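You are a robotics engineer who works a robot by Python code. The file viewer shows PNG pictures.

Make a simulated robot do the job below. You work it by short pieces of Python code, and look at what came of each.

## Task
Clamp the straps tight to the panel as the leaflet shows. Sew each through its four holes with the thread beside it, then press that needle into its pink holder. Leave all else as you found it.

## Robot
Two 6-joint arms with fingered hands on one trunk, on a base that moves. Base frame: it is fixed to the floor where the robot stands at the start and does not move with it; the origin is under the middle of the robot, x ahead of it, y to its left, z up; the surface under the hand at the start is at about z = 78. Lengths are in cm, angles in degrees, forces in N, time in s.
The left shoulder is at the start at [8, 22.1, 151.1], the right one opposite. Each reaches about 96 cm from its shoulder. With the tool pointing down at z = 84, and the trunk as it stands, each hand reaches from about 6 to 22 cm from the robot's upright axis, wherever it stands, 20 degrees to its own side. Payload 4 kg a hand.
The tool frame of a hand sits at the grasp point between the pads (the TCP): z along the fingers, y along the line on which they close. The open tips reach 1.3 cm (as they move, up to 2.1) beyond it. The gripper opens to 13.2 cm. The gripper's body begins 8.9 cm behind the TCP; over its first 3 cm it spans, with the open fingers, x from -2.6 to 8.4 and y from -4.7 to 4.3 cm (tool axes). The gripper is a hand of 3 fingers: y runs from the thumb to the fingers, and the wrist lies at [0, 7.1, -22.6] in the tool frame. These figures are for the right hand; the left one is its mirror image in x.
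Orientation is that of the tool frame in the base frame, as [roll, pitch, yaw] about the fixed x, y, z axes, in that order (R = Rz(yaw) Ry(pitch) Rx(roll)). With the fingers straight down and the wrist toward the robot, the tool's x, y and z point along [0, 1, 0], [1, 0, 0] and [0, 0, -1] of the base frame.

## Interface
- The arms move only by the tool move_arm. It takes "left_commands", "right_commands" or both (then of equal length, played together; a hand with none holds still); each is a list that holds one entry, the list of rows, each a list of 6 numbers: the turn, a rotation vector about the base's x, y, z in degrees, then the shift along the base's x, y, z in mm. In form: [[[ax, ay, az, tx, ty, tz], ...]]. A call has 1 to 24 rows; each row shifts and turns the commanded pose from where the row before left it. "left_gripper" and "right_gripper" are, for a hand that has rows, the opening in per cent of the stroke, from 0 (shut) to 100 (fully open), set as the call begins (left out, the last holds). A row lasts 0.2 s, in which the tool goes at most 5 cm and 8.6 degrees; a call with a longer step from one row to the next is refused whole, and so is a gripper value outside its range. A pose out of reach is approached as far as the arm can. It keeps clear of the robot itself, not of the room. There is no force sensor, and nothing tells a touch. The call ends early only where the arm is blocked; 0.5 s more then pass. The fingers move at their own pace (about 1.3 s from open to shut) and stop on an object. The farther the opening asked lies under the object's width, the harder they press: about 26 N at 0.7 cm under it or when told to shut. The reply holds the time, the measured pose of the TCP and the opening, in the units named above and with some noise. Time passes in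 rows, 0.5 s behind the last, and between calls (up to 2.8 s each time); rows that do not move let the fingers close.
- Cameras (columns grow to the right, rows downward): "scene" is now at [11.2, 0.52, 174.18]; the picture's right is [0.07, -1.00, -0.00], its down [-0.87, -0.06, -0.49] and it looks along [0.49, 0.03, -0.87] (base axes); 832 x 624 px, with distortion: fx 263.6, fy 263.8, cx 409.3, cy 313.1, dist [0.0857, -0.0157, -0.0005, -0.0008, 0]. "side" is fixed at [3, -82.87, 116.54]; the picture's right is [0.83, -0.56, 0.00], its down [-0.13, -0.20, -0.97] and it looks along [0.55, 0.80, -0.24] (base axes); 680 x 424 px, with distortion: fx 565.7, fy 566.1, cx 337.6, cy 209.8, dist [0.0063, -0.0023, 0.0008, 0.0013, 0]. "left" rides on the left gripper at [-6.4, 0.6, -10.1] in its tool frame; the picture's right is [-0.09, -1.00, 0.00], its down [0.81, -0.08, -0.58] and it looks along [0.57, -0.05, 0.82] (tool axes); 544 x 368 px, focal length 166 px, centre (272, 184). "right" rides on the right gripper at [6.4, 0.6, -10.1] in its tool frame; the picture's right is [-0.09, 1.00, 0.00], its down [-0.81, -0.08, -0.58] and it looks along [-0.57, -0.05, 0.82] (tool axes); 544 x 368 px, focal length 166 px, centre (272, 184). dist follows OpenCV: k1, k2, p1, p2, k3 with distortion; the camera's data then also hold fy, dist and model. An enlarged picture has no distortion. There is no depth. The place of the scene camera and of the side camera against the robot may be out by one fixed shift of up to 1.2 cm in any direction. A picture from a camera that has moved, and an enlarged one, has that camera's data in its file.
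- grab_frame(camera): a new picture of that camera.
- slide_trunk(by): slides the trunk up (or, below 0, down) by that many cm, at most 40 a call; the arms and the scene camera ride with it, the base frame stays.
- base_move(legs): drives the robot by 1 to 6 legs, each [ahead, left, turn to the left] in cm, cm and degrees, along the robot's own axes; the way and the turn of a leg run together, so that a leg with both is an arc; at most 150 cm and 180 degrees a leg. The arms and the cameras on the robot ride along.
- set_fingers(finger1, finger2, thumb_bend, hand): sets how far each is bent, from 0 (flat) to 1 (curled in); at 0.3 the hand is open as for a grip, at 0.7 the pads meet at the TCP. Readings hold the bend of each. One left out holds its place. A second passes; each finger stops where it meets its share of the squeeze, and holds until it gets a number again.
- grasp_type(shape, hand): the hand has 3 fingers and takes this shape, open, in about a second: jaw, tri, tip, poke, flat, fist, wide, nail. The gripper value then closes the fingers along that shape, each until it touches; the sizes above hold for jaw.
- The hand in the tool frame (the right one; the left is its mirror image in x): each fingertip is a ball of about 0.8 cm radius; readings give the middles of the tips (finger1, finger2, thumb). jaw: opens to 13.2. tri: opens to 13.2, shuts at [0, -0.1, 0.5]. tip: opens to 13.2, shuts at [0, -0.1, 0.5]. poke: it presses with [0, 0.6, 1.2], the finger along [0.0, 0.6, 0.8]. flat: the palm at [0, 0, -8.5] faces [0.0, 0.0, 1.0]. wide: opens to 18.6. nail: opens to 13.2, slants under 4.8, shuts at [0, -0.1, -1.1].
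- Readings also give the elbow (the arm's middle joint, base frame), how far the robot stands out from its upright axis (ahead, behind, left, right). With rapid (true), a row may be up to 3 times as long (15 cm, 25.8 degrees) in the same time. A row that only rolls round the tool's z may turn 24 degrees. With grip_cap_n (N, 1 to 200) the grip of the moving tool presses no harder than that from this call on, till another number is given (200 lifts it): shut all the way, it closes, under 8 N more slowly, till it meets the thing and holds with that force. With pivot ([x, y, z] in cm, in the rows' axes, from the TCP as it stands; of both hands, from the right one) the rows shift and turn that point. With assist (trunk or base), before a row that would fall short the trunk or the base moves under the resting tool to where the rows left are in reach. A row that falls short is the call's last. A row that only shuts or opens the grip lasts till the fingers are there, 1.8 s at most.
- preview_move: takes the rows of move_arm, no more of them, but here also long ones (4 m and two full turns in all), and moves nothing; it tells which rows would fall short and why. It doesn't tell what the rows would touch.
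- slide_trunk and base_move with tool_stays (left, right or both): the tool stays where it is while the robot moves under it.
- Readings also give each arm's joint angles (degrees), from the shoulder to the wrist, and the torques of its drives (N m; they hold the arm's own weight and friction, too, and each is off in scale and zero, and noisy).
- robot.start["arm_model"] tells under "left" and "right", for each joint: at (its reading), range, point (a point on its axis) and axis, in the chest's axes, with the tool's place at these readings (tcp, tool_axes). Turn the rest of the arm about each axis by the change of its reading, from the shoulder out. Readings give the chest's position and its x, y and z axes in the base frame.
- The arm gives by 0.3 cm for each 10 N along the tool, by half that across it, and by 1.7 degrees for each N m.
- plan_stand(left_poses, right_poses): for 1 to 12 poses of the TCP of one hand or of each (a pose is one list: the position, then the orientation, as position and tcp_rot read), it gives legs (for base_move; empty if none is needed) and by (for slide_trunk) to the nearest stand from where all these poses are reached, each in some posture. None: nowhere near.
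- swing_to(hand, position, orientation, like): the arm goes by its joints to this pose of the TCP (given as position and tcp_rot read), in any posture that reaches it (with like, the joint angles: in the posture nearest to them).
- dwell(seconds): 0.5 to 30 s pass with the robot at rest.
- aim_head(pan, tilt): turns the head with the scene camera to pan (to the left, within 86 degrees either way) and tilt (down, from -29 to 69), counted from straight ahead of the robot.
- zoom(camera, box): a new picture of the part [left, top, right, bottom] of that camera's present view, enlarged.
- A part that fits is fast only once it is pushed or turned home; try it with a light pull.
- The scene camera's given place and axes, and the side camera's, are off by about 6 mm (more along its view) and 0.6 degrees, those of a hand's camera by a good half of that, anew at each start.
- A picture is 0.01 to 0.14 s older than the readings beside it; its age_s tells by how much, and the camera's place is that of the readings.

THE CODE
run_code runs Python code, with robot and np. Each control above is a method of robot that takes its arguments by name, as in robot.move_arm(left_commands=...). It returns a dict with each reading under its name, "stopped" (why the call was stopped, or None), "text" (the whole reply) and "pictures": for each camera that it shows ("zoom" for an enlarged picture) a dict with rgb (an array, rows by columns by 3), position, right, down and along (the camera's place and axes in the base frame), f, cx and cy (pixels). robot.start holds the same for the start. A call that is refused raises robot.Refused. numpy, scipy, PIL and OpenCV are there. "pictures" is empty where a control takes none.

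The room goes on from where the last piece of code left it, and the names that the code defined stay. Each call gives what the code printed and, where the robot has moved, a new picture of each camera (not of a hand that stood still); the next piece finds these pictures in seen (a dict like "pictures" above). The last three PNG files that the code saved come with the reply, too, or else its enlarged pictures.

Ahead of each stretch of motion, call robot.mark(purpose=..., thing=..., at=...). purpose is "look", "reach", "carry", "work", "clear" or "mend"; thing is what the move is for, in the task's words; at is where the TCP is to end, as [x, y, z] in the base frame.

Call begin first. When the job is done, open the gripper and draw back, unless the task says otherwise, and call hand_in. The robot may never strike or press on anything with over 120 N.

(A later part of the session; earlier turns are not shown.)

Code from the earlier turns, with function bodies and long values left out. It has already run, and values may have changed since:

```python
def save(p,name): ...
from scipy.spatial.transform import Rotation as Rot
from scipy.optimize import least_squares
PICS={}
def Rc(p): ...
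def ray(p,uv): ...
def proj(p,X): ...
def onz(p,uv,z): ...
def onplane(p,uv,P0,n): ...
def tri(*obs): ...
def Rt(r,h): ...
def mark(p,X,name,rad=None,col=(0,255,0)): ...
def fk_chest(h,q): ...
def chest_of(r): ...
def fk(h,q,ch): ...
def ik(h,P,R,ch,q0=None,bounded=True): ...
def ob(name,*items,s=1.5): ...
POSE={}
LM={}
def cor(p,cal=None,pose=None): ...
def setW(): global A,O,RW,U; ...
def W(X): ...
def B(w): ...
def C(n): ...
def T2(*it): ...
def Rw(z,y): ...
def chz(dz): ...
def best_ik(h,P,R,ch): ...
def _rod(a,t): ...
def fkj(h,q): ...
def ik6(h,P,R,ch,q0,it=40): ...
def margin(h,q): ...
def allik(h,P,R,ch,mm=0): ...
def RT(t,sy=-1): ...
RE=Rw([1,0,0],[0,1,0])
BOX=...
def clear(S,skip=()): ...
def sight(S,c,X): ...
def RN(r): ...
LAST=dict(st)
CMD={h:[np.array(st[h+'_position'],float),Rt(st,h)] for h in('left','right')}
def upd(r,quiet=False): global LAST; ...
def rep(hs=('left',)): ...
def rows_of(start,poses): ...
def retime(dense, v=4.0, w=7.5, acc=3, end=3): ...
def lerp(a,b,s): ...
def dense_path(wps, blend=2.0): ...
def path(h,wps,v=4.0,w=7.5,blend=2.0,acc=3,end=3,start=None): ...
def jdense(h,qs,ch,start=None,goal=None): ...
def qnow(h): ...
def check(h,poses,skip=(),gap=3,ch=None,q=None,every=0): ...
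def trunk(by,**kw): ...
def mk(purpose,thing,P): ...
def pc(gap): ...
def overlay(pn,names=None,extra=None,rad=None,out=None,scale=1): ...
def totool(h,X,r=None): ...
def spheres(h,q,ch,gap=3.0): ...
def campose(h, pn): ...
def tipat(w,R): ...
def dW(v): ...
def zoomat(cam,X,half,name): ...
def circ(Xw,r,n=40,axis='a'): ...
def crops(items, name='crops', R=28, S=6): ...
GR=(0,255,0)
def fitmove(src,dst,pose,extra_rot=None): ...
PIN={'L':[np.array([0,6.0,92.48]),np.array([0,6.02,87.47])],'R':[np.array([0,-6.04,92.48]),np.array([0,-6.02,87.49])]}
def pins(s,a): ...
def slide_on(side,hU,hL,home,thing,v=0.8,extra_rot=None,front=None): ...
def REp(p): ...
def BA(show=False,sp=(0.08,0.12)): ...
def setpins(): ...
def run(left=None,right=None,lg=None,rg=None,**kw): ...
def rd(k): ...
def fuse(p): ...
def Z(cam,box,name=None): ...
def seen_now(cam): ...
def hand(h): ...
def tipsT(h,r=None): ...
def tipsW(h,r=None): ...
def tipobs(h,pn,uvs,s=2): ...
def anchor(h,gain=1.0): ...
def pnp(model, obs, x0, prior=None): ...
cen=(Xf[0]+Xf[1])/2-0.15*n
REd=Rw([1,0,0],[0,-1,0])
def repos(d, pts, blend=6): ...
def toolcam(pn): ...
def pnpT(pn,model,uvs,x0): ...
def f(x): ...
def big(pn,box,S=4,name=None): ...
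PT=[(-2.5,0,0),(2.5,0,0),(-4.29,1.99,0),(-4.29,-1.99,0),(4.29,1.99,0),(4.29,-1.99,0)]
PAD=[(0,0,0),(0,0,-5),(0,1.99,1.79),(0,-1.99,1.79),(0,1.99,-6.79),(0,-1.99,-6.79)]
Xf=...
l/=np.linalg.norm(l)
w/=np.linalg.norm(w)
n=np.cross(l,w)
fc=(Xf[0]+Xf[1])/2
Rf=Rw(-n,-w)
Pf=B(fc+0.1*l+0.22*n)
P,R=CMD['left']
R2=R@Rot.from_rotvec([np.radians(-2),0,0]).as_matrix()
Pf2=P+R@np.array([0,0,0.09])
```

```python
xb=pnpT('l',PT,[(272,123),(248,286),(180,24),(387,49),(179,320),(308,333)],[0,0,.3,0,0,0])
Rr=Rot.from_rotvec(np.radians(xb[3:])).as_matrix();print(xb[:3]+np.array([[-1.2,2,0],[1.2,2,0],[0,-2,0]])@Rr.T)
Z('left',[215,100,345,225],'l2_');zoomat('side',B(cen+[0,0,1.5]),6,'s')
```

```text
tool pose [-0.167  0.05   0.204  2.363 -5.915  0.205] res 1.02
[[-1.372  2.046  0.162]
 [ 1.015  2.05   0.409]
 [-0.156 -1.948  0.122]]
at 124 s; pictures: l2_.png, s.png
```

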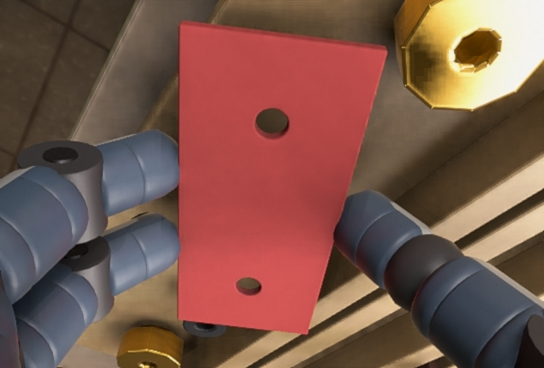

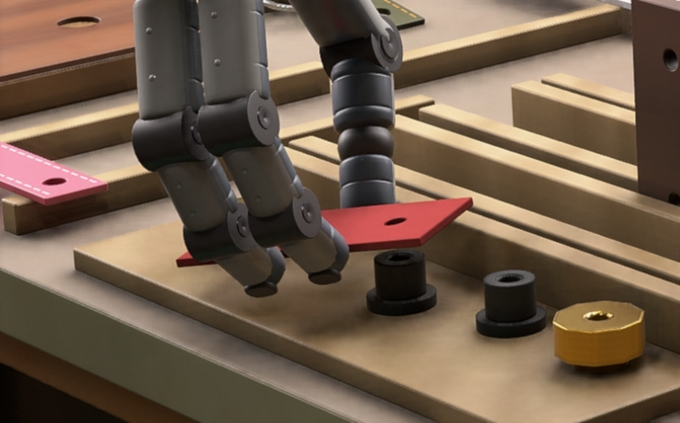

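```python
BOX.pop('fallen')
HELD={}
_sph=spheres
def spheres(h,q,ch,gap=3.0):
    S=_sph(h,q,ch,gap)
    if HELD.get(h) is not None:
        p,R,_,_=fkj(h,q);X=ch[0]+(p+np.array(HELD[h])@R.T)@ch[1].T
        S=(np.vstack([S[0],X]),np.r_[S[1],[0.15]*len(X)],S[2]+['held']*len(X))
    return S
HELD['left']=xb[:3]+np.array(PT)@Rr.T
Re_=REd@Rr.T;Pe=B((-4.7,5.98,90.05))-Re_@xb[:3]
P,R=CMD['left'];ch=chest_of(LAST)
Pa=P+[0,0,4];qa,_=ik6('left',Pa,R,ch,qnow('left'))
Pb=Pe+dW((-4,0.5,0.5));qb=allik('left',Pb,Re_,ch)[0];print(qa,qb,allik('left',Pe+dW((3,0,0)),Re_,ch))
d2=jdense('left',[qa,qb],ch,start=(Pa,R),goal=(Pb,Re_))
d2=repos(d2,[Pa,B((-22,27,91.5)),B((-16,14,92.5)),Pb],7)
p=retime(dense_path([(P,R),(Pa,R)])+d2[1:]+dense_path([(Pb,Re_),(Pe,Re_)])[1:],v=3.2,w=7.5,acc=3,end=3)
check('left',p,gap=3.8,every=3)
```

```text
[ -20.23   -13.183  138.384  -27.19   -93.38  -120.187] [ -52.72    33.477   45.158  -91.561 -104.863   14.455] []
   0 [-24.8  35.9  82.4] [ -20.  -16.  135.  -27.  -88. -117.] [(0.7, 'nuts', 'tip'), (1.0, 'rack', 'tip')]
   3 [-23.7  32.6  87.6] [ -28.   -6.  136.  -38. -105. -108.] [(4.9, 'r_bL', 'held'), (5.6, 'rack', 'tip')]
   6 [-21.5  26.3  90.9] [ -41.    5.  126.  -57. -117.  -89.] [(5.4, 'r_bR', 'held'), (5.6, 'r_bL', 'tip')]
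   9 [-18.6  19.8  92. ] [ -50.   14.  109.  -72. -119.  -66.] [(4.9, 'r_bR', 'tip'), (7.9, 'r_bL', 'tip')]
   12 [-15.3  13.8  92.1] [ -54.   20.   89.  -81. -116.  -38.] [(6.9, 'r_bR', 'tip'), (9.1, 'rack', 'held')]
   15 [-11.2   9.   91.3] [ -54.   27.   64.  -87. -109.   -7.] [(5.3, 'table', 'cam'), (6.1, 'holdL', 'held')]
   18 [-6.   6.2 90.3] [ -50.   39.   35.  -91. -103.   19.] [(2.0, 'table', 'cam'), (2.1, 'pinsL', 'tip')]
left 20 rows; ikerr 0.0 joint margin (np.float64(-4.2), 8, array([ -47.,   11.,  116.,  -68., -119.,  -74.])) max step 12 end q [ -49.   41.   30.  -91. -102.   22.] 
   clear [(0.7, 'nuts', 'tip', 0), (1.0, 'rack', 'tip', 0), (1.1, 'pinsL', 'held', 19), (1.9, 'pan', 'tip', 19)]
at 124 s; pictures: none, as the robot has not moved
```

```python
Re_=RE@Rr.T;Pe=B((-4.7,5.98,90.05))-Re_@xb[:3]
Pb=Pe+dW((-4.5,0.5,1.0));qs=allik('left',Pb,Re_,ch);print(qs,allik('left',Pe+dW((3,0,0)),Re_,ch));qb=qs[0]
d2=jdense('left',[qa,(qa+qb)/2+[0,0,0,5,0,0],qb],ch,start=(Pa,R),goal=(Pb,Re_))
d2=repos(d2,[Pa,B((-22,29,93)),B((-15,17,96)),Pb],7)
p=retime(dense_path([(P,R),(Pa,R)])+d2[1:]+dense_path([(Pb,Re_),(Pe,Re_)])[1:],v=3.2,w=8.3,acc=3,end=3)
check('left',p,gap=3.8,every=3)
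```

```text
[array([-47.173,  11.368,  86.979, -61.704, -26.456, 154.879]), array([-47.174,  11.37 ,  86.979, 118.288,  26.449, -25.111])] [array([-39.917,  18.67 ,  75.152, -62.44 , -17.961, 156.502]), array([-39.917,  18.671,  75.153, 117.552,  17.956, -23.488])]
   0 [-24.8  35.9  82.4] [ -20.  -16.  135.  -27.  -88. -117.] [(0.7, 'nuts', 'tip'), (1.0, 'rack', 'tip')]
   3 [-24.2  34.5  86.8] [ -21.  -16.  141.  -28.  -90. -106.] [(4.6, 'nuts', 'held'), (4.8, 'rack', 'tip')]
   6 [-23.3  32.2  89.5] [-24. -21. 143. -30. -84. -78.] [(5.8, 'nuts', 'held'), (6.0, 'r_bL', 'held')]
   9 [-22.1  29.5  91.7] [-30. -25. 142. -34. -77. -47.] [(5.7, 'r_bL', 'tip'), (7.0, 'nuts', 'held')]
   12 [-20.5  26.6  93.3] [-37. -24. 136. -41. -70. -14.] [(5.3, 'r_bL', 'tip'), (5.4, 'r_bR', 'tip')]
   15 [-18.8  23.5  94.4] [-43. -20. 127. -47. -65.  18.] [(4.3, 'r_bR', 'tip'), (5.2, 'r_bL', 'tip')]
   18 [-16.9  20.2  95. ] [-47. -13. 117. -52. -60.  48.] [(3.4, 'r_bR', 'finger'), (6.8, 'nuts', 'palm')]
   21 [-15.   16.8  94.9] [-49.  -5. 106. -58. -53.  77.] [(5.6, 'r_bR', 'held'), (7.1, 'nuts', 'box')]
   24 [-13.1  13.5  94.2] [-50.   2.  97. -62. -46. 105.] [(7.6, 'r_bR', 'held'), (7.7, 'table', 'box')]
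   27 [-11.4  10.2  92.7] [-49.   8.  90. -65. -38. 131.] [(6.3, 'pinsL', 'tip'), (7.0, 'spoolL', 'held')]
   30 [-9.7  7.  91.2] [-48.  11.  87. -63. -28. 152.] [(4.9, 'pinsL', 'tip'), (5.7, 'spoolL', 'held')]
   33 [-4.9  5.9 89.9] [-43.  16.  79. -63. -21. 157.] [(1.0, 'pinsL', 'held'), (1.9, 'pan', 'tip')]
left 34 rows; ikerr 0.0 joint margin (np.float64(3.6), 6, array([-24., -21., 143., -30., -84., -78.])) max step 11 end q [-43.  16.  79. -63. -21. 157.] 
   clear [(0.7, 'nuts', 'tip', 0), (1.0, 'pinsL', 'held', 33), (1.0, 'rack', 'tip', 0), (1.9, 'pan', 'tip', 33)]
at 124 s; pictures: none, as the robot has not moved
```

```python
mk('carry','left red pad',Pe)
run(left=p);rep();print(LAST['left_fingertips'])
X=B((-4.5,6,90))
zoomat('side',X,6,'s');Z('left',[215,100,345,225],'l');zoomat('scene',X,5,'h')
```

```text
left t 131.8 W [-4.751  5.896 89.74 ] meas-cmd [ 0.167 -0.025 -0.165] [ 0.2  0.4 -0.2] gap 3.8 q [-43.  15.  81. -61. -22. 154.]
[[-1.2, 2.67, 0.49], [1.21, 2.72, 0.54], [-0.01, -2.66, 0.42]]
at 132 s; pictures: scene, left, side, s.png, l.png, h.png
```

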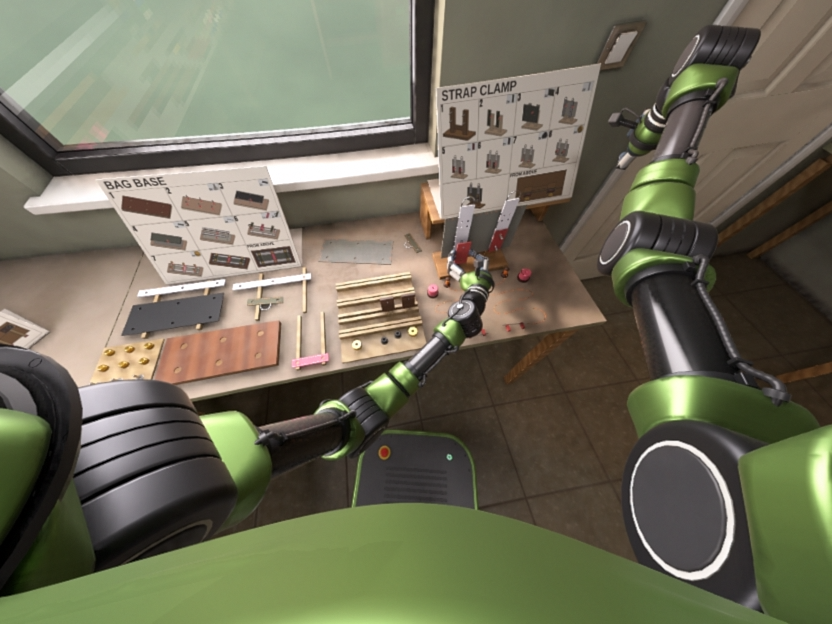

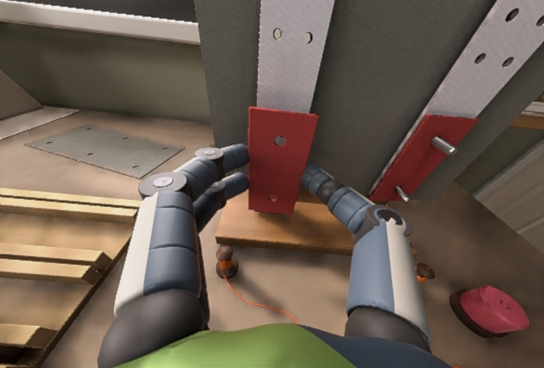

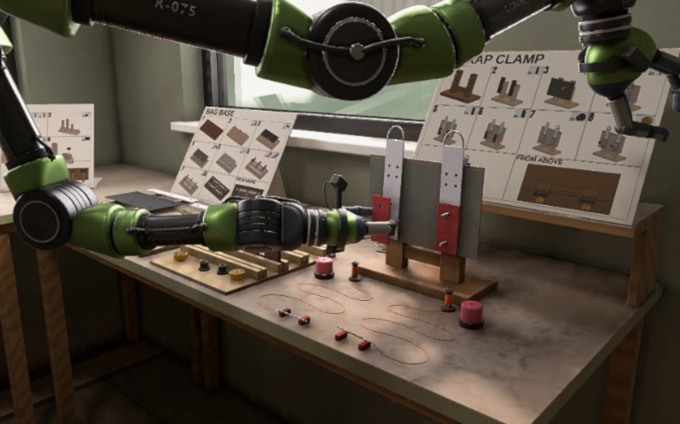

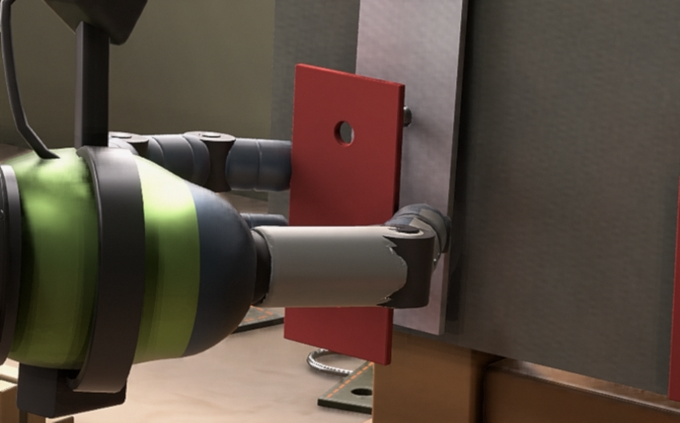

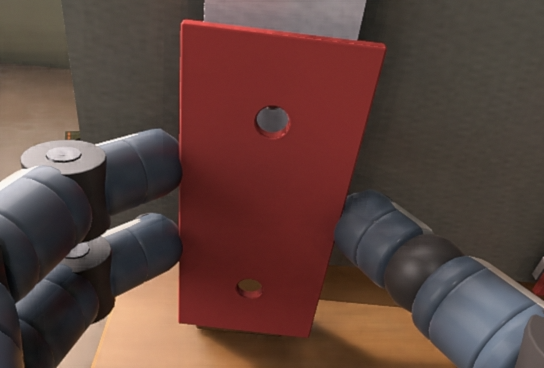

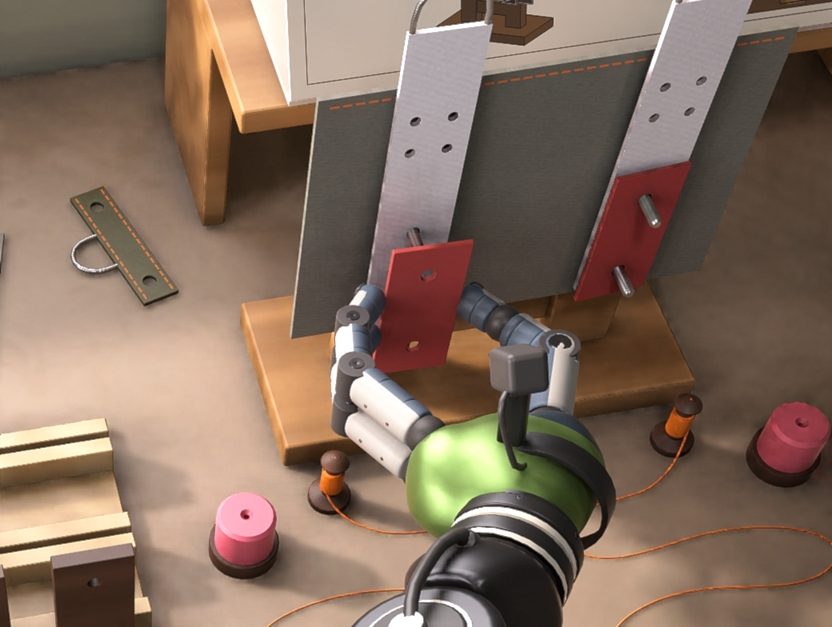

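```python
def localize(pn,d,s=1.0):
    p=PICS[pn];sg=np.array([.07]*3+[.05 if p['cam']=='scene' else .1]*3);X=np.array([LM[k] for k in d]);uv=np.array(list(d.values()),float)
    f=lambda x:np.r_[((np.atleast_2d(proj(cor(p,pose=x),X))-uv)/s).ravel(),x/sg]
    r=least_squares(f,np.zeros(6));POSE[p['key']]=r.x;print('loc',RW.T@r.x[:3],r.x[3:],'res',(r.fun[:-6]*s).round(1))
localize('h',dict(holdL=(245,514),spoolL=(335,459),holdR=(802,423),tab2=(149.5,280),tab1=(97,206.5)))
Xp=pnp(PAD,[('s',0,(344,132)),('h',0,(428.5,275)),('h',1,(413,346)),('s',2,(296,66)),('s',3,(398,86)),('s',4,(284,338)),('s',5,(386,365)),('h',2,(392,253)),('h',3,(472,243))],[-4.6,6,92.5,0,0,0])
print(Xp[:2],PIN['L'],T2(('s',(344,132)),('h',(428.5,275))))
xb2=pnpT('l',PT,[(272,122),(249,288),(181,24),(385,48),(179,323),(310,336)],[0,0,.3,0,0,0]);P,R=hand('left');print(W(P+(xb2[:3]+np.array(PT[:2])@Rot.from_rotvec(np.radians(xb2[3:])).as_matrix().T)@R.T))
crops([(pn,None,[(circ(h,.37),GR)]) for pn,h in(('s',Xp[0]),('h',Xp[0]),('h',Xp[1]))],R=24)
```

```text
loc [ 0.031 -0.015 -0.029] [-0.006  0.001  0.021] res [ 1.   0.9 -0.1 -1.5 -1.2 -0.4  0.6  1.  -0.2 -0. ]
pnp [-4.412  5.989 92.418 -0.087  1.948 -1.725] res 1.44
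[[-4.412  5.989 92.418]
 [-4.582  5.984 87.421]] [array([ 0.   ,  5.969, 92.532]), array([ 0.   ,  5.997, 87.507])] (array([-4.46 ,  5.945, 92.477]), array([0.005, 0.005]))
tool pose [-0.137  0.033  0.237  2.596 -4.294 -0.048] res 0.94
[[-4.524  5.95  92.357]
 [-4.699  5.948 87.36 ]]
at 132 s; pictures: crops.png
```

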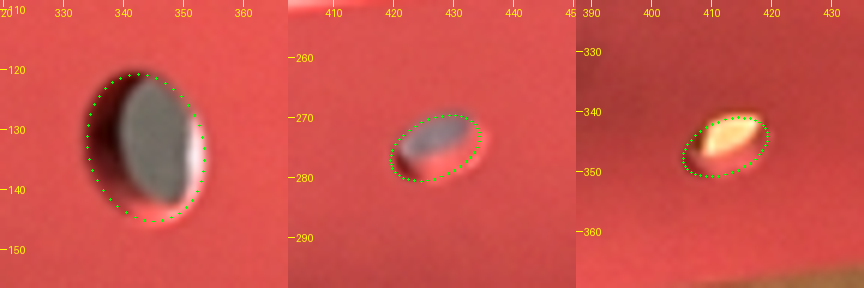

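```python
slide_on('L',np.array([-4.45,5.96,92.45]),np.array([-4.62,5.955,87.45]),-1.65,'left red pad',front=-4.0,v=0.6,extra_rot=(0,0,1.5))
print(LAST['left_fingertips']);HELD['left']=None
zoomat('side',B((-2,6,90)),6,'s');Z('left',[215,100,345,225],'l')
```

```text
rot(a,u,z) [ 0.41 -1.94  1.49] shift [0.535 0.026 0.07 ]
left t 133.9 W [-2.096  5.677 89.96 ] meas-cmd [-0.067 -0.26  -0.001] [ 0.1  0.4 -0.6] gap 3.44 q [-41.  18.  75. -70. -19. 162.]
[[-1.26, 2.53, 0.54], [1.19, 2.4, 0.52], [-0.02, -2.38, 0.27]]
at 135 s; pictures: scene, left, side, s.png, l.png
```

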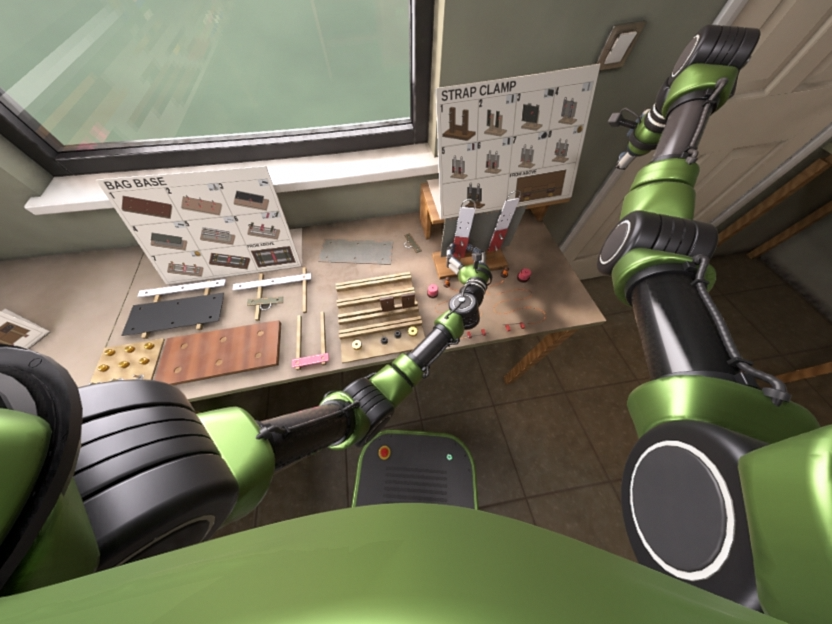

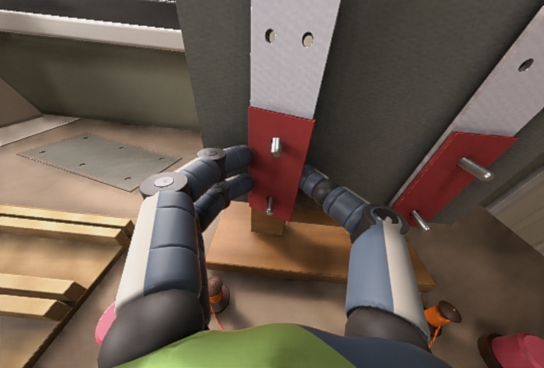

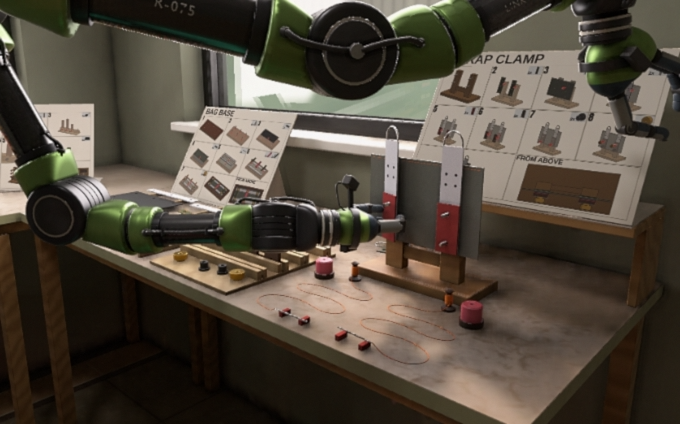

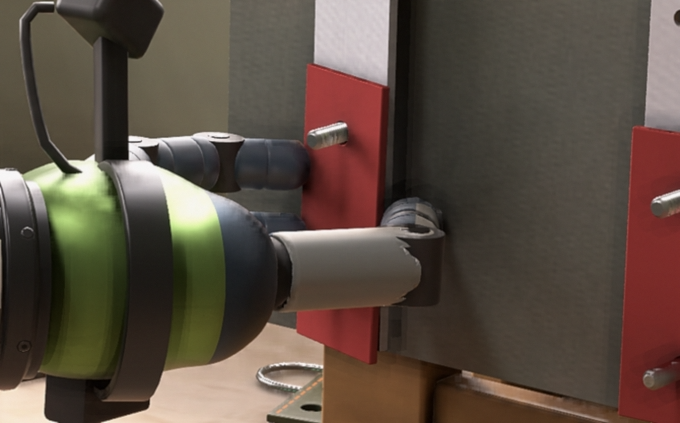

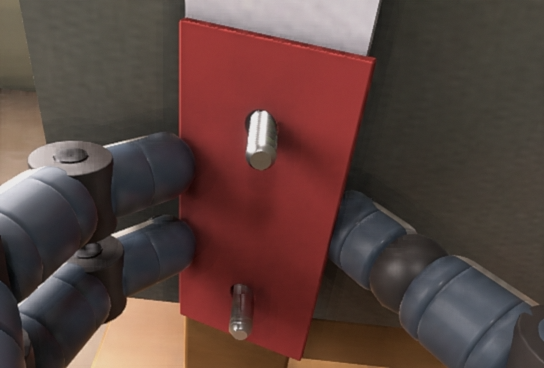

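```python
BOX['redL']=((-3.5,-0.8),(4.0,8.0),(85.7,94.3));BOX.pop('pinsL')
RE4=REp(4)
ch=chest_of(LAST)
for dz in(0,-8):
  ch2=(ch[0]+[0,0,dz],ch[1]);print(dz)
  for nm,w_ in[('bR-',(-18,24.5,84.3)),('bR',(-14.8,24.5,84.3)),('bRup',(-14.8,24.5,89)),('bL-',(-18,30.8,84.3)),('bL',(-14.8,30.8,84.3)),('bLup',(-14.8,30.8,89)),('L',(-5,6,91.2)),('L0',(-2,6,91.2)),('R',(-5,-6,91.2)),('R0',(-2,-6,91.2))]:
    qs=allik('left',B(w_),RE4,ch2)
    print('  ',nm,[q.round() for q in qs],[c for c in clear(spheres('left',qs[0],ch2,4.5)) if c[2] not in('tip','finger')][:1] if qs else '')
```

```text
0
   bR- [array([-42., -20., 107.,  91.,  16.,   3.])] [(2.6, 'table', 'box')]
   bR [array([-37., -17., 105.,  95.,  10.,  -1.])] [(1.7, 'table', 'box')]
   bRup [array([-37., -18., 113., -51., -13., 143.]), array([-37., -18., 113., 129.,  13., -37.])] [(5.2, 'nuts', 'box')]
   bL- [array([-32., -27., 112.,  67.,   6.,  26.]), array([ -32.,  -27.,  112., -113.,   -6., -154.])] [(2.6, 'table', 'box')]
   bL [array([-26., -24., 110.,   2.,   1.,  90.])] [(1.7, 'table', 'box')]
   bLup [array([-26., -25., 118.,   1.,  -6.,  91.])] [(5.2, 'nuts', 'box')]
   L [array([-42.,  14.,  82., -58., -18., 151.]), array([-42.,  14.,  82., 122.,  18., -29.])] [(8.6, 'table', 'box')]
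   L0 [array([-39.,  17.,  78., -56., -15., 149.]), array([-39.,  17.,  78., 124.,  15., -31.])] [(8.3, 'nuts', 'fore')]
   R [array([-48.,  33.,  53.,  89.,  22.,   5.])] [(8.6, 'table', 'box')]
   R0 [array([ -46.,   37.,   47.,  -98.,  -20., -168.]), array([-46.,  37.,  47.,  82.,  20.,  12.])] [(8.6, 'table', 'box')]
-8
   bR- [array([-42., -21., 121., -51., -21., 143.]), array([-42., -21., 121., 129.,  21., -37.])] [(2.6, 'table', 'box')]
   bR [array([-37., -17., 118., -37., -17., 129.]), array([-37., -17., 118., 143.,  17., -51.])] [(1.7, 'table', 'box')]
   bRup [array([-37., -16., 125., -26., -24., 117.]), array([-37., -16., 125., 154.,  24., -63.])] [(5.2, 'nuts', 'box')]
   bL- [array([-32., -29., 126., -29., -12., 122.]), array([-32., -29., 126., 151.,  12., -58.])] [(2.6, 'table', 'box')]
   bL [array([-26., -25., 124.,   1., -12.,  92.])] [(1.7, 'table', 'box')]
   bLup [array([-26., -24., 131.,   1., -20.,  92.])] [(5.2, 'nuts', 'box')]
   L [array([-42.,  16.,  94., -36., -27., 126.]), array([-42.,  16.,  94., 144.,  27., -54.])] [(6.5, 'table', 'fore')]
   L0 [array([-39.,  18.,  90., -31., -25., 122.]), array([-39.,  18.,  90., 149.,  25., -58.])] [(5.4, 'table', 'fore')]
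   R [array([-48.,  32.,  68., -60., -26., 151.]), array([-48.,  32.,  68., 120.,  26., -29.])] [(8.0, 'table', 'fore')]
   R0 [array([-46.,  35.,  63., -60., -23., 152.]), array([-46.,  35.,  63., 120.,  23., -28.])] [(7.6, 'table', 'fore')]
at 135 s; pictures: none, as the robot has not moved
```

```python
P,R=CMD['left'];print(W(LM['bR_pin']),W(LM['bL_pin']))
Pg=tipat((-14.33,24.42,84.3),RE4);Ppre=Pg-2.8*RE4[:,2]
mk('clear','left red pad',P+dW((-5,0,0)))
run(left=[(P,R)],lg=pc(5.0))
p=path('left',[(P+dW((-6,0,0.5)),R),(B((-15,14,92.5)),RE4),(Ppre+[0,0,8],RE4)],v=3.5,blend=[3,5],acc=3,end=3)
check('left',p,gap=4.8)
mk('reach','right brown bar',Pg)
run(left=p[:3]);run(left=p[3:],lg=pc(4.6));trunk(-8);rep()
zoomat('left',B((-14.5,24.5,84)),5.5,'l');zoomat('side',B((-1,0,92)),9,'s');overlay('l',['bR_pin','bL_pin','holdL'],tipsW('left'),0.8,out='l',scale=2)
```

```text
[-14.568  24.528  85.623] [-14.586  30.835  85.593]
left 10 rows; ikerr 0.0 joint margin (np.float64(8.1), 0, array([-41.,  18.,  75., -71., -20., 164.])) max step 8 end q [-42. -20. 121. -49. -21. 140.] 
   clear [(0.0, 'pan', 'tip', 0), (0.3, 'redL', 'tip', 0), (0.7, 'sL', 'tip', 0), (3.5, 'r_bR', 'tip', 6)]
left t 142.1 W [-17.413  24.367  84.63 ] meas-cmd [ 0.18  -0.053  0.102] [ 0.3  0.5 -0. ] gap 4.62 q [-42. -20. 122. -48. -22. 139.]
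at 142 s; pictures: scene, right, left, side, s.png, l.png
```

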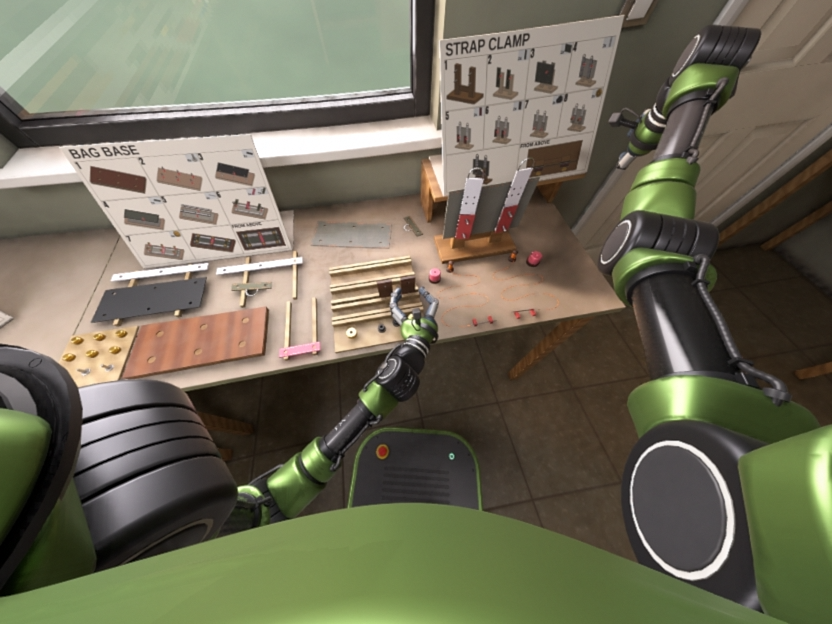

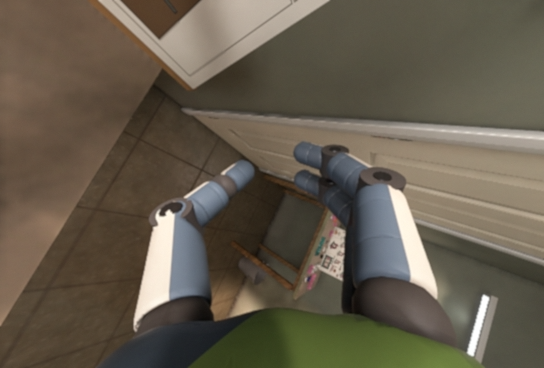

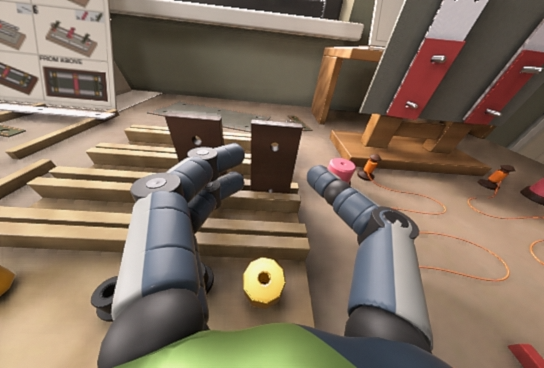

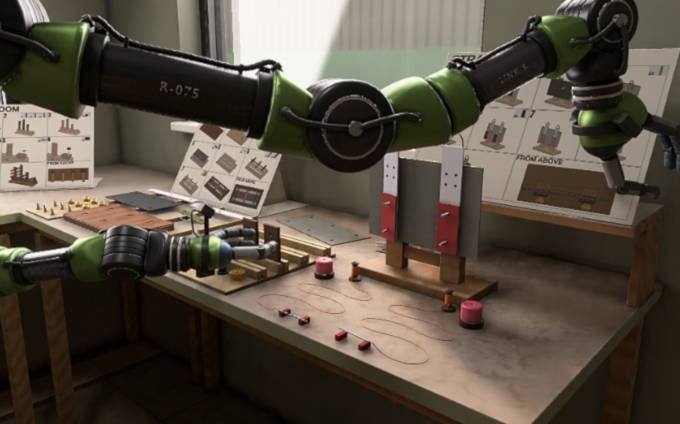

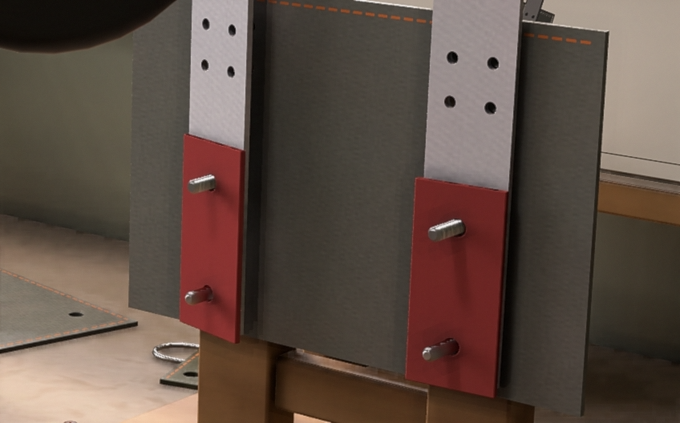

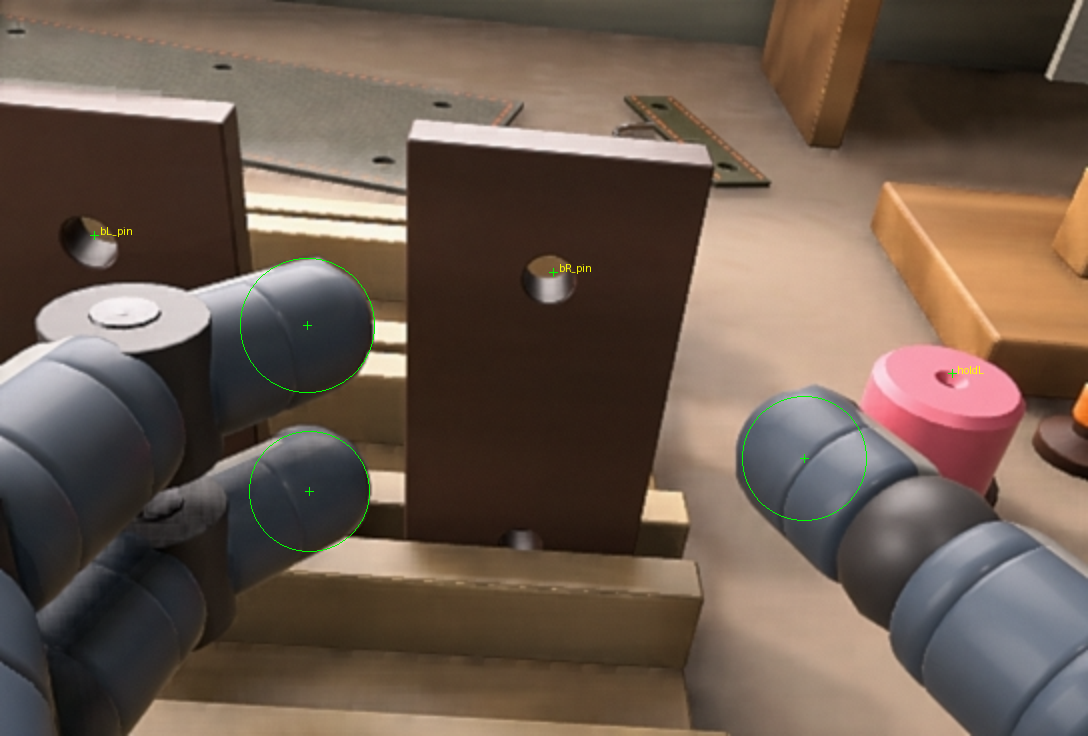

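```python
localize('l',dict(bR_pin=(274.3,139.3),bL_pin=(44.5,120.7),holdL=(476,189),gp1=(220.5,52),gp2=(191.5,80),tab2=(363.5,83)),s=0.7)
xb=pnpT('l',[PT[i] for i in(0,2,3)]+[(2.5,0,0)],[(274.3,139.3),(203.5,69),(356,82),(260.5,272)],[1,0,3,0,0,0]);P,R=hand('left');print((LM['bR_pin']-P)@R)
anchor('left')
Pg=tipat((-14.33,24.45,84.3),RE4)
run(left=path('left',[(Pg-1.8*RE4[:,2],RE4),(Pg,RE4)],v=1.3,acc=2,end=2,blend=0.5));rep()
run(left=[tuple(CMD['left'])],lg=0,grip_cap_n=5);rep();print(LAST['left_fingertips'])
Z('left',[215,100,345,225],'l1_')
G,R=CMD['left'];G=G.copy()
d=np.array([-5.0,-6.05,92.58])-np.array([-14.57,24.47,85.62]);Pe=G+dW(d)
mk('carry','right brown bar',Pe)
run(left=path('left',[(G+dW((0,0,3.0)),R)],v=1.5,acc=2,end=1));rep();print(LAST['left_fingertips'])
Z('left',[215,100,345,225],'l')
```

```text
loc [ 0.088 -0.048  0.041] [ 0.04  -0.071 -0.004] res [ 0.6 -0.2 -0.   0.1 -0.8 -0.   0.5 -0.2 -0.4 -0.   0.3 -0.1]
tool pose [ 1.402  0.144  3.037 -0.178 -3.342 -0.764] res 0.27
[-1.157  0.161  2.739]
left t 143.4 W [-14.848  24.623  84.29 ] meas-cmd [-0.049  0.173 -0.043] [ 0.   0.1 -0.1] gap 4.62 q [-38. -18. 119. -40. -18. 131.]
left t 144.5 W [-14.85   24.613  84.28 ] meas-cmd [-0.051  0.163 -0.053] [-0.1  0.2  0. ] gap 3.56 q [-38. -18. 119. -40. -18. 131.]
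[[-1.18, 2.65, 0.48], [1.15, 2.61, 0.53], [-0.06, -2.7, 0.4]]
left t 145.6 W [-14.951  24.411  87.23 ] meas-cmd [-0.152 -0.039 -0.103] [-0.1  0.2  0. ] gap 3.59 q [-38. -17. 123. -32. -22. 123.]
[[-1.18, 2.65, 0.48], [1.15, 2.61, 0.53], [-0.06, -2.7, 0.4]]
at 146 s; pictures: scene, left, side, l1_.png, l.png
```

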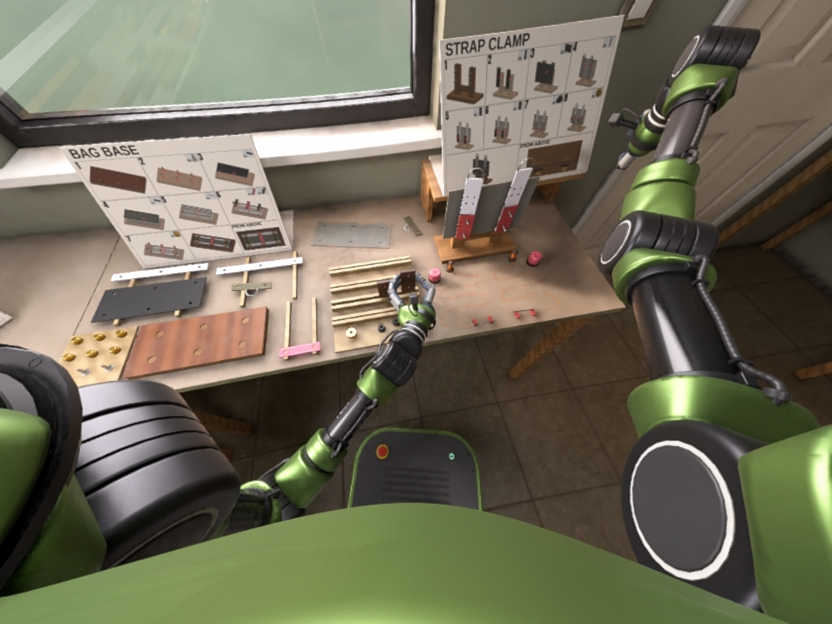

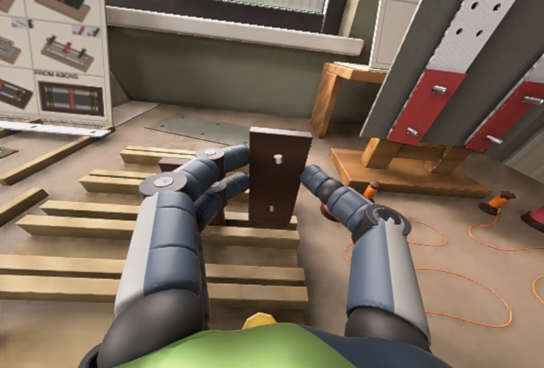

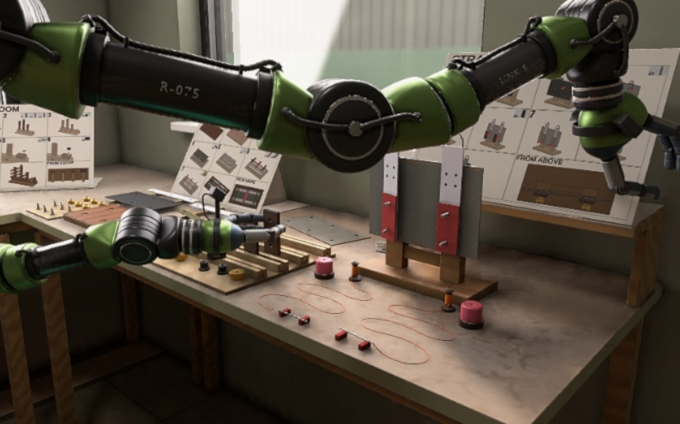

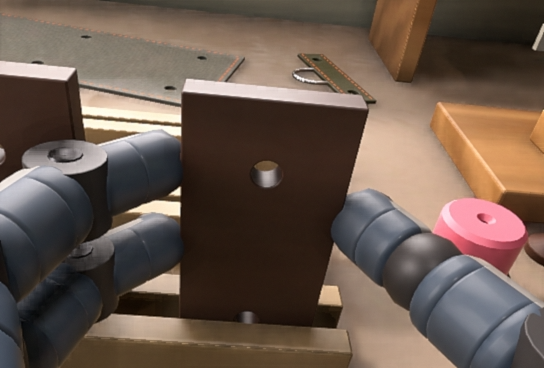

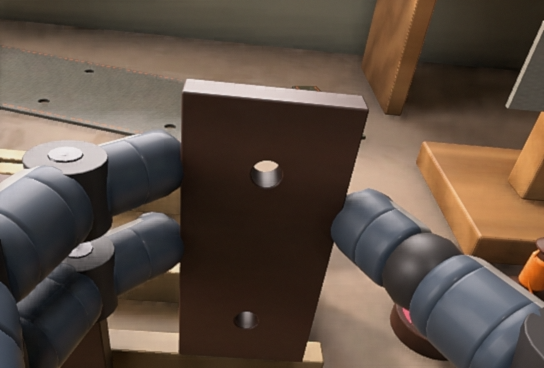

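```python
BOX.pop('r_bR')
p=path('left',[(G+dW((0.3,-4,6.5)),R),(Pe+dW((-5,3,0)),R),(Pe,R)],v=3.6,blend=[3,5],acc=3,end=4)
check('left',p,gap=3.7)
run(left=p);rep();print(LAST['left_fingertips'])
X=B((-4.5,-6,90))
zoomat('side',X,6,'s');Z('left',[215,100,345,225],'l');zoomat('scene',X,5.5,'h')
```

```text
left 13 rows; ikerr 0.0 joint margin (np.float64(20.5), 12, array([-49.,  33.,  68., -60., -26., 151.])) max step 8 end q [-49.  33.  68. -60. -26. 151.] 
   clear [(0.5, 'redR', 'tip', 12), (1.1, 'r_bL', 'tip', 0), (2.2, 'pan', 'tip', 12), (2.6, 'sR', 'tip', 12)]
left t 149.0 W [-5.301 -6.161 91.14 ] meas-cmd [-0.072 -0.091 -0.153] [ 0.   0.2 -0.1] gap 3.59 q [-49.  32.  69. -60. -27. 151.]
[[-1.18, 2.65, 0.48], [1.15, 2.61, 0.53], [-0.06, -2.7, 0.4]]
at 149 s; pictures: scene, left, side, s.png, l.png, h.png
```

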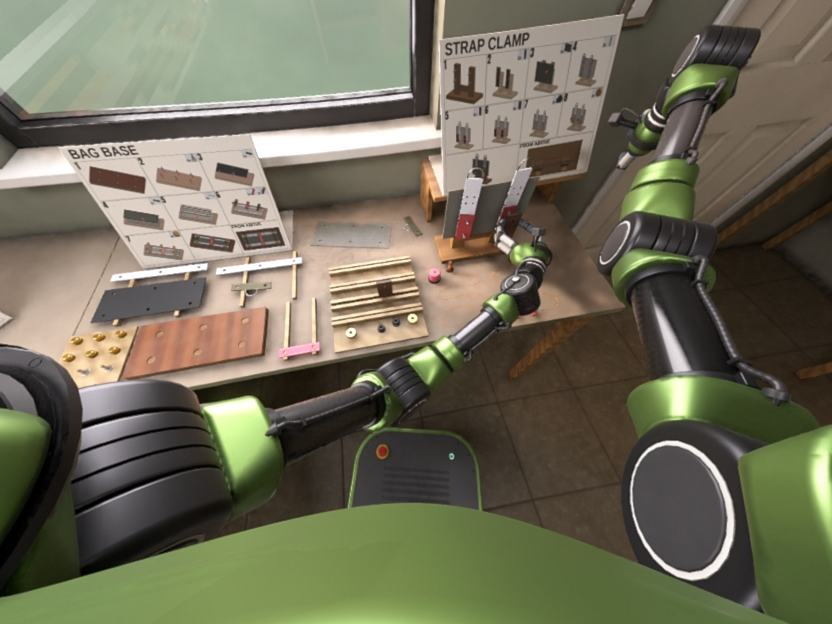

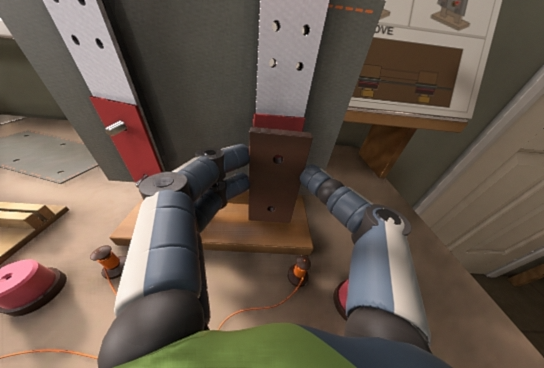

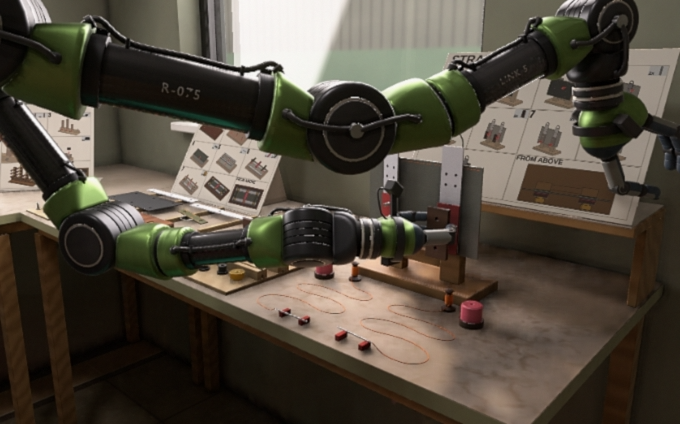

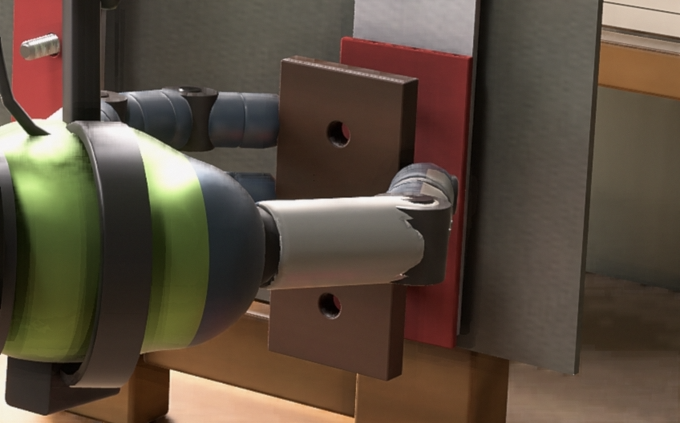

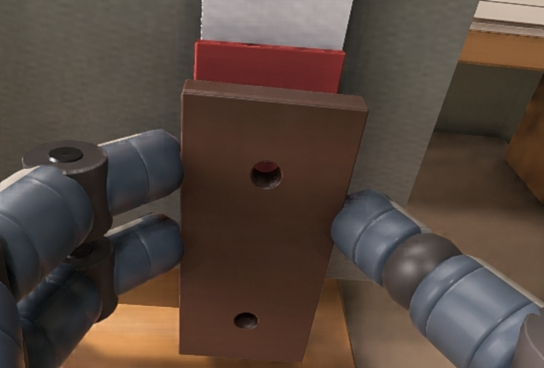

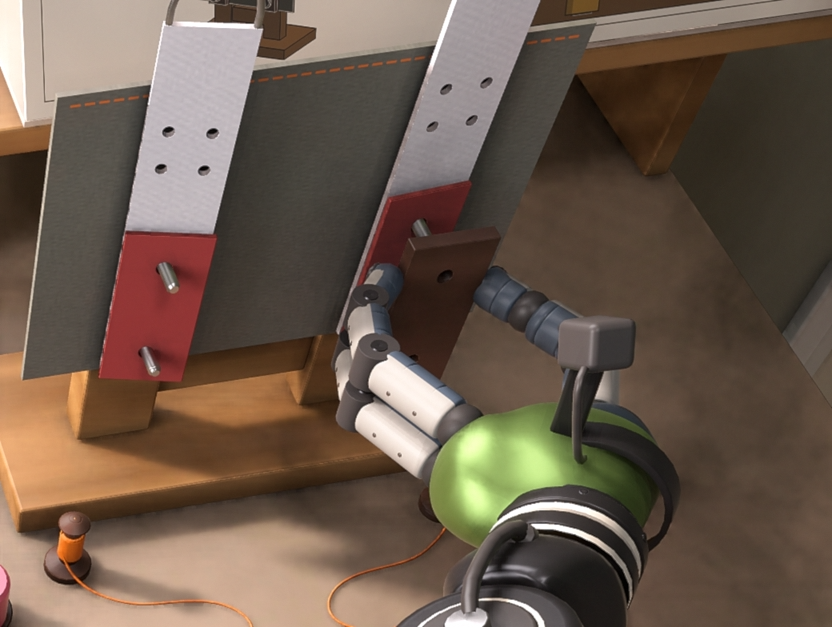

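```python
localize('h',dict(LUt=(174,287),LLt=(155,371),spoolL=(75,521)),s=1.5)
hU,e=T2(('s',(338.5,134)),('h',(445.5,276)));print(hU,e)
a,e1=T2(('s',(338.5,134)),('l',(266.5,174.5)));b,e2=T2(('s',(329.5,305)),('l',(246,320.5)));print(a,e1,b,e2,PIN['R'])
hL=hU+b-a
print(T2(('s',(281,60)),('l',(182,94))),T2(('s',(404,81)),('l',(367,111))))
crops([(pn,None,[(circ(h,.37),GR)]) for pn,h in(('s',hU),('s',hL),('h',hU))],R=24)
```

```text
loc [ 0.011  0.013 -0.014] [ 0.011 -0.001  0.006] res [-0.1  1.4 -0.3  0.9  0.1 -2.5]
[-4.957 -6.118 92.383] [0.012 0.012]
[-5.057 -6.161 92.384] [0.019 0.019] [-5.121 -6.158 87.416] [0.027 0.027] [array([ 0.   , -6.056, 92.544]), array([ 0.   , -6.041, 87.574])]
(array([-5.066, -4.178, 94.155]), array([0.039, 0.039])) (array([-5.016, -8.115, 94.18 ]), array([0.066, 0.066]))
at 149 s; pictures: crops.png
```

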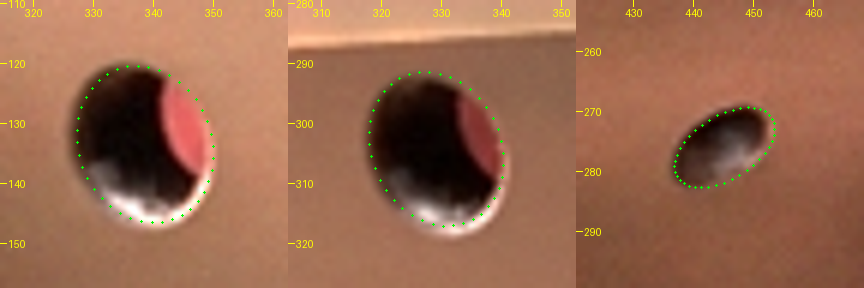

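```python
slide_on('R',hU+[-0.02,-0.01,-0.01],hL+[-0.02,-0.01,-0.02],-1.85,'right brown bar',front=-4.45,v=0.6)
print(LAST['left_fingertips'])
zoomat('side',B((-2,-6,90)),6,'s');Z('left',[215,100,345,225],'l')
```

```text
rot(a,u,z) [ 0.13 -0.74 -0.  ] shift [0.559 0.078 0.176]
left t 151.0 W [-2.248 -5.973 91.32 ] meas-cmd [-0.16   0.022 -0.145] [-0.3 -0.1  0. ] gap 2.52 q [-47.  34.  65. -62. -23. 152.]
[[-1.16, 1.97, 0.46], [1.16, 1.89, 0.43], [0.02, -2.05, 0.33]]
at 151 s; pictures: scene, left, side, s.png, l.png
```

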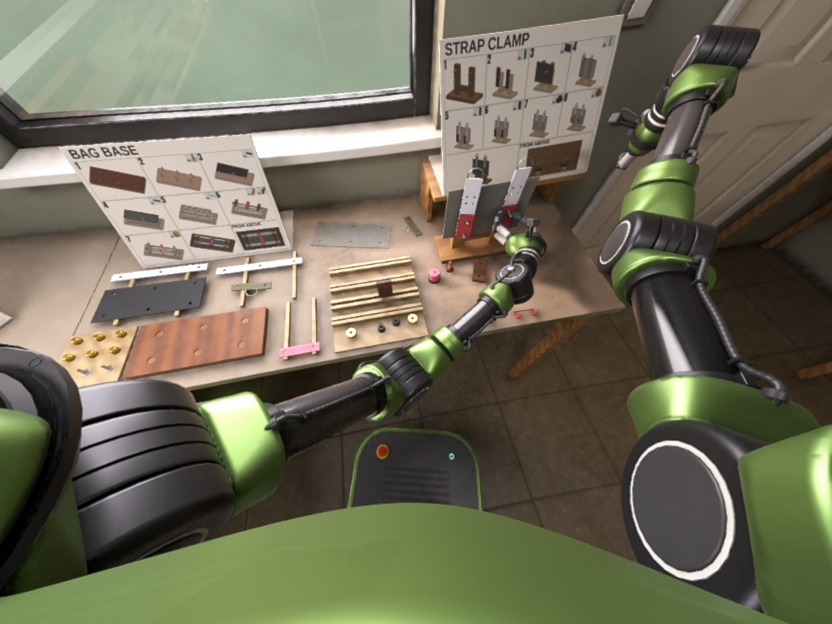

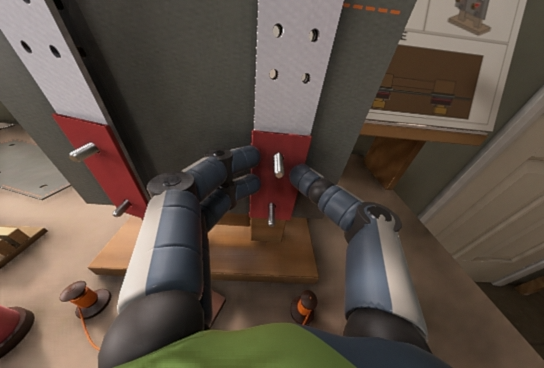

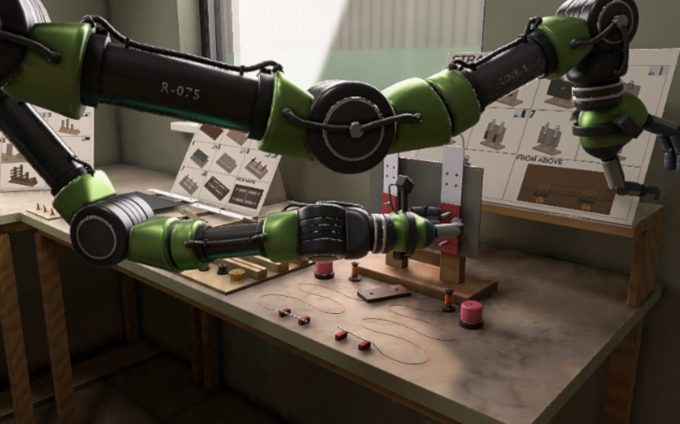

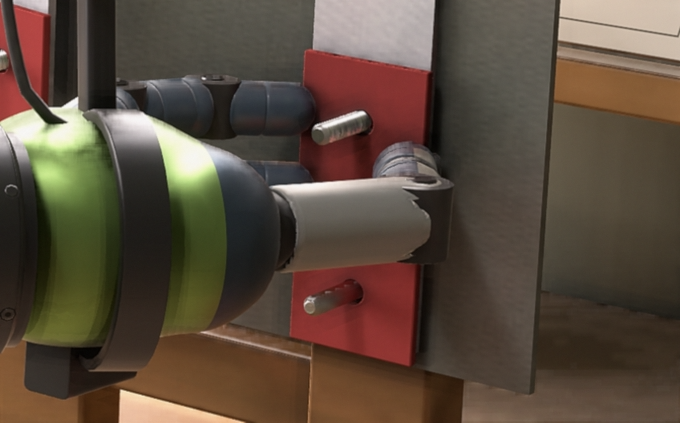

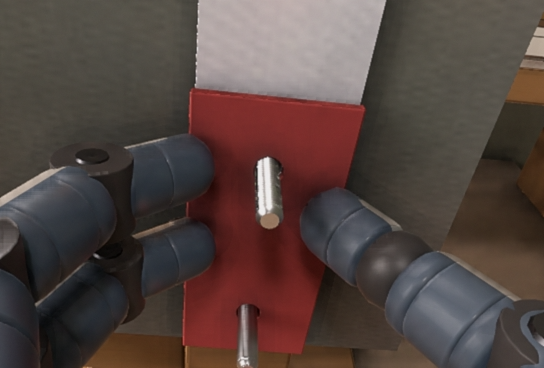

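```python
PICS['miss_l']=PICS['l']
X=B((-10,2,78.5))
zoomat('side',X,7,'fb_s');zoomat('scene',X,7,'fb_h');Z('left',[215,100,345,225],'l')
c=C('miss_l')
for a_ in(-1.1,-1.85,-2.6,-3.45): print(a_,proj(c,B(PIN['R'][0]+[a_,0,0])),proj(c,B(PIN['R'][1]+[a_,0,0])))
```

```text
-1.1 [268.537 159.162] [248.471 300.587]
-1.85 [269.396 174.189] [248.35  318.138]
-2.6 [270.347 190.814] [248.219 337.149]
-3.45 [271.555 211.927] [248.057 360.704]
at 151 s; pictures: fb_s.png, fb_h.png, l.png
```

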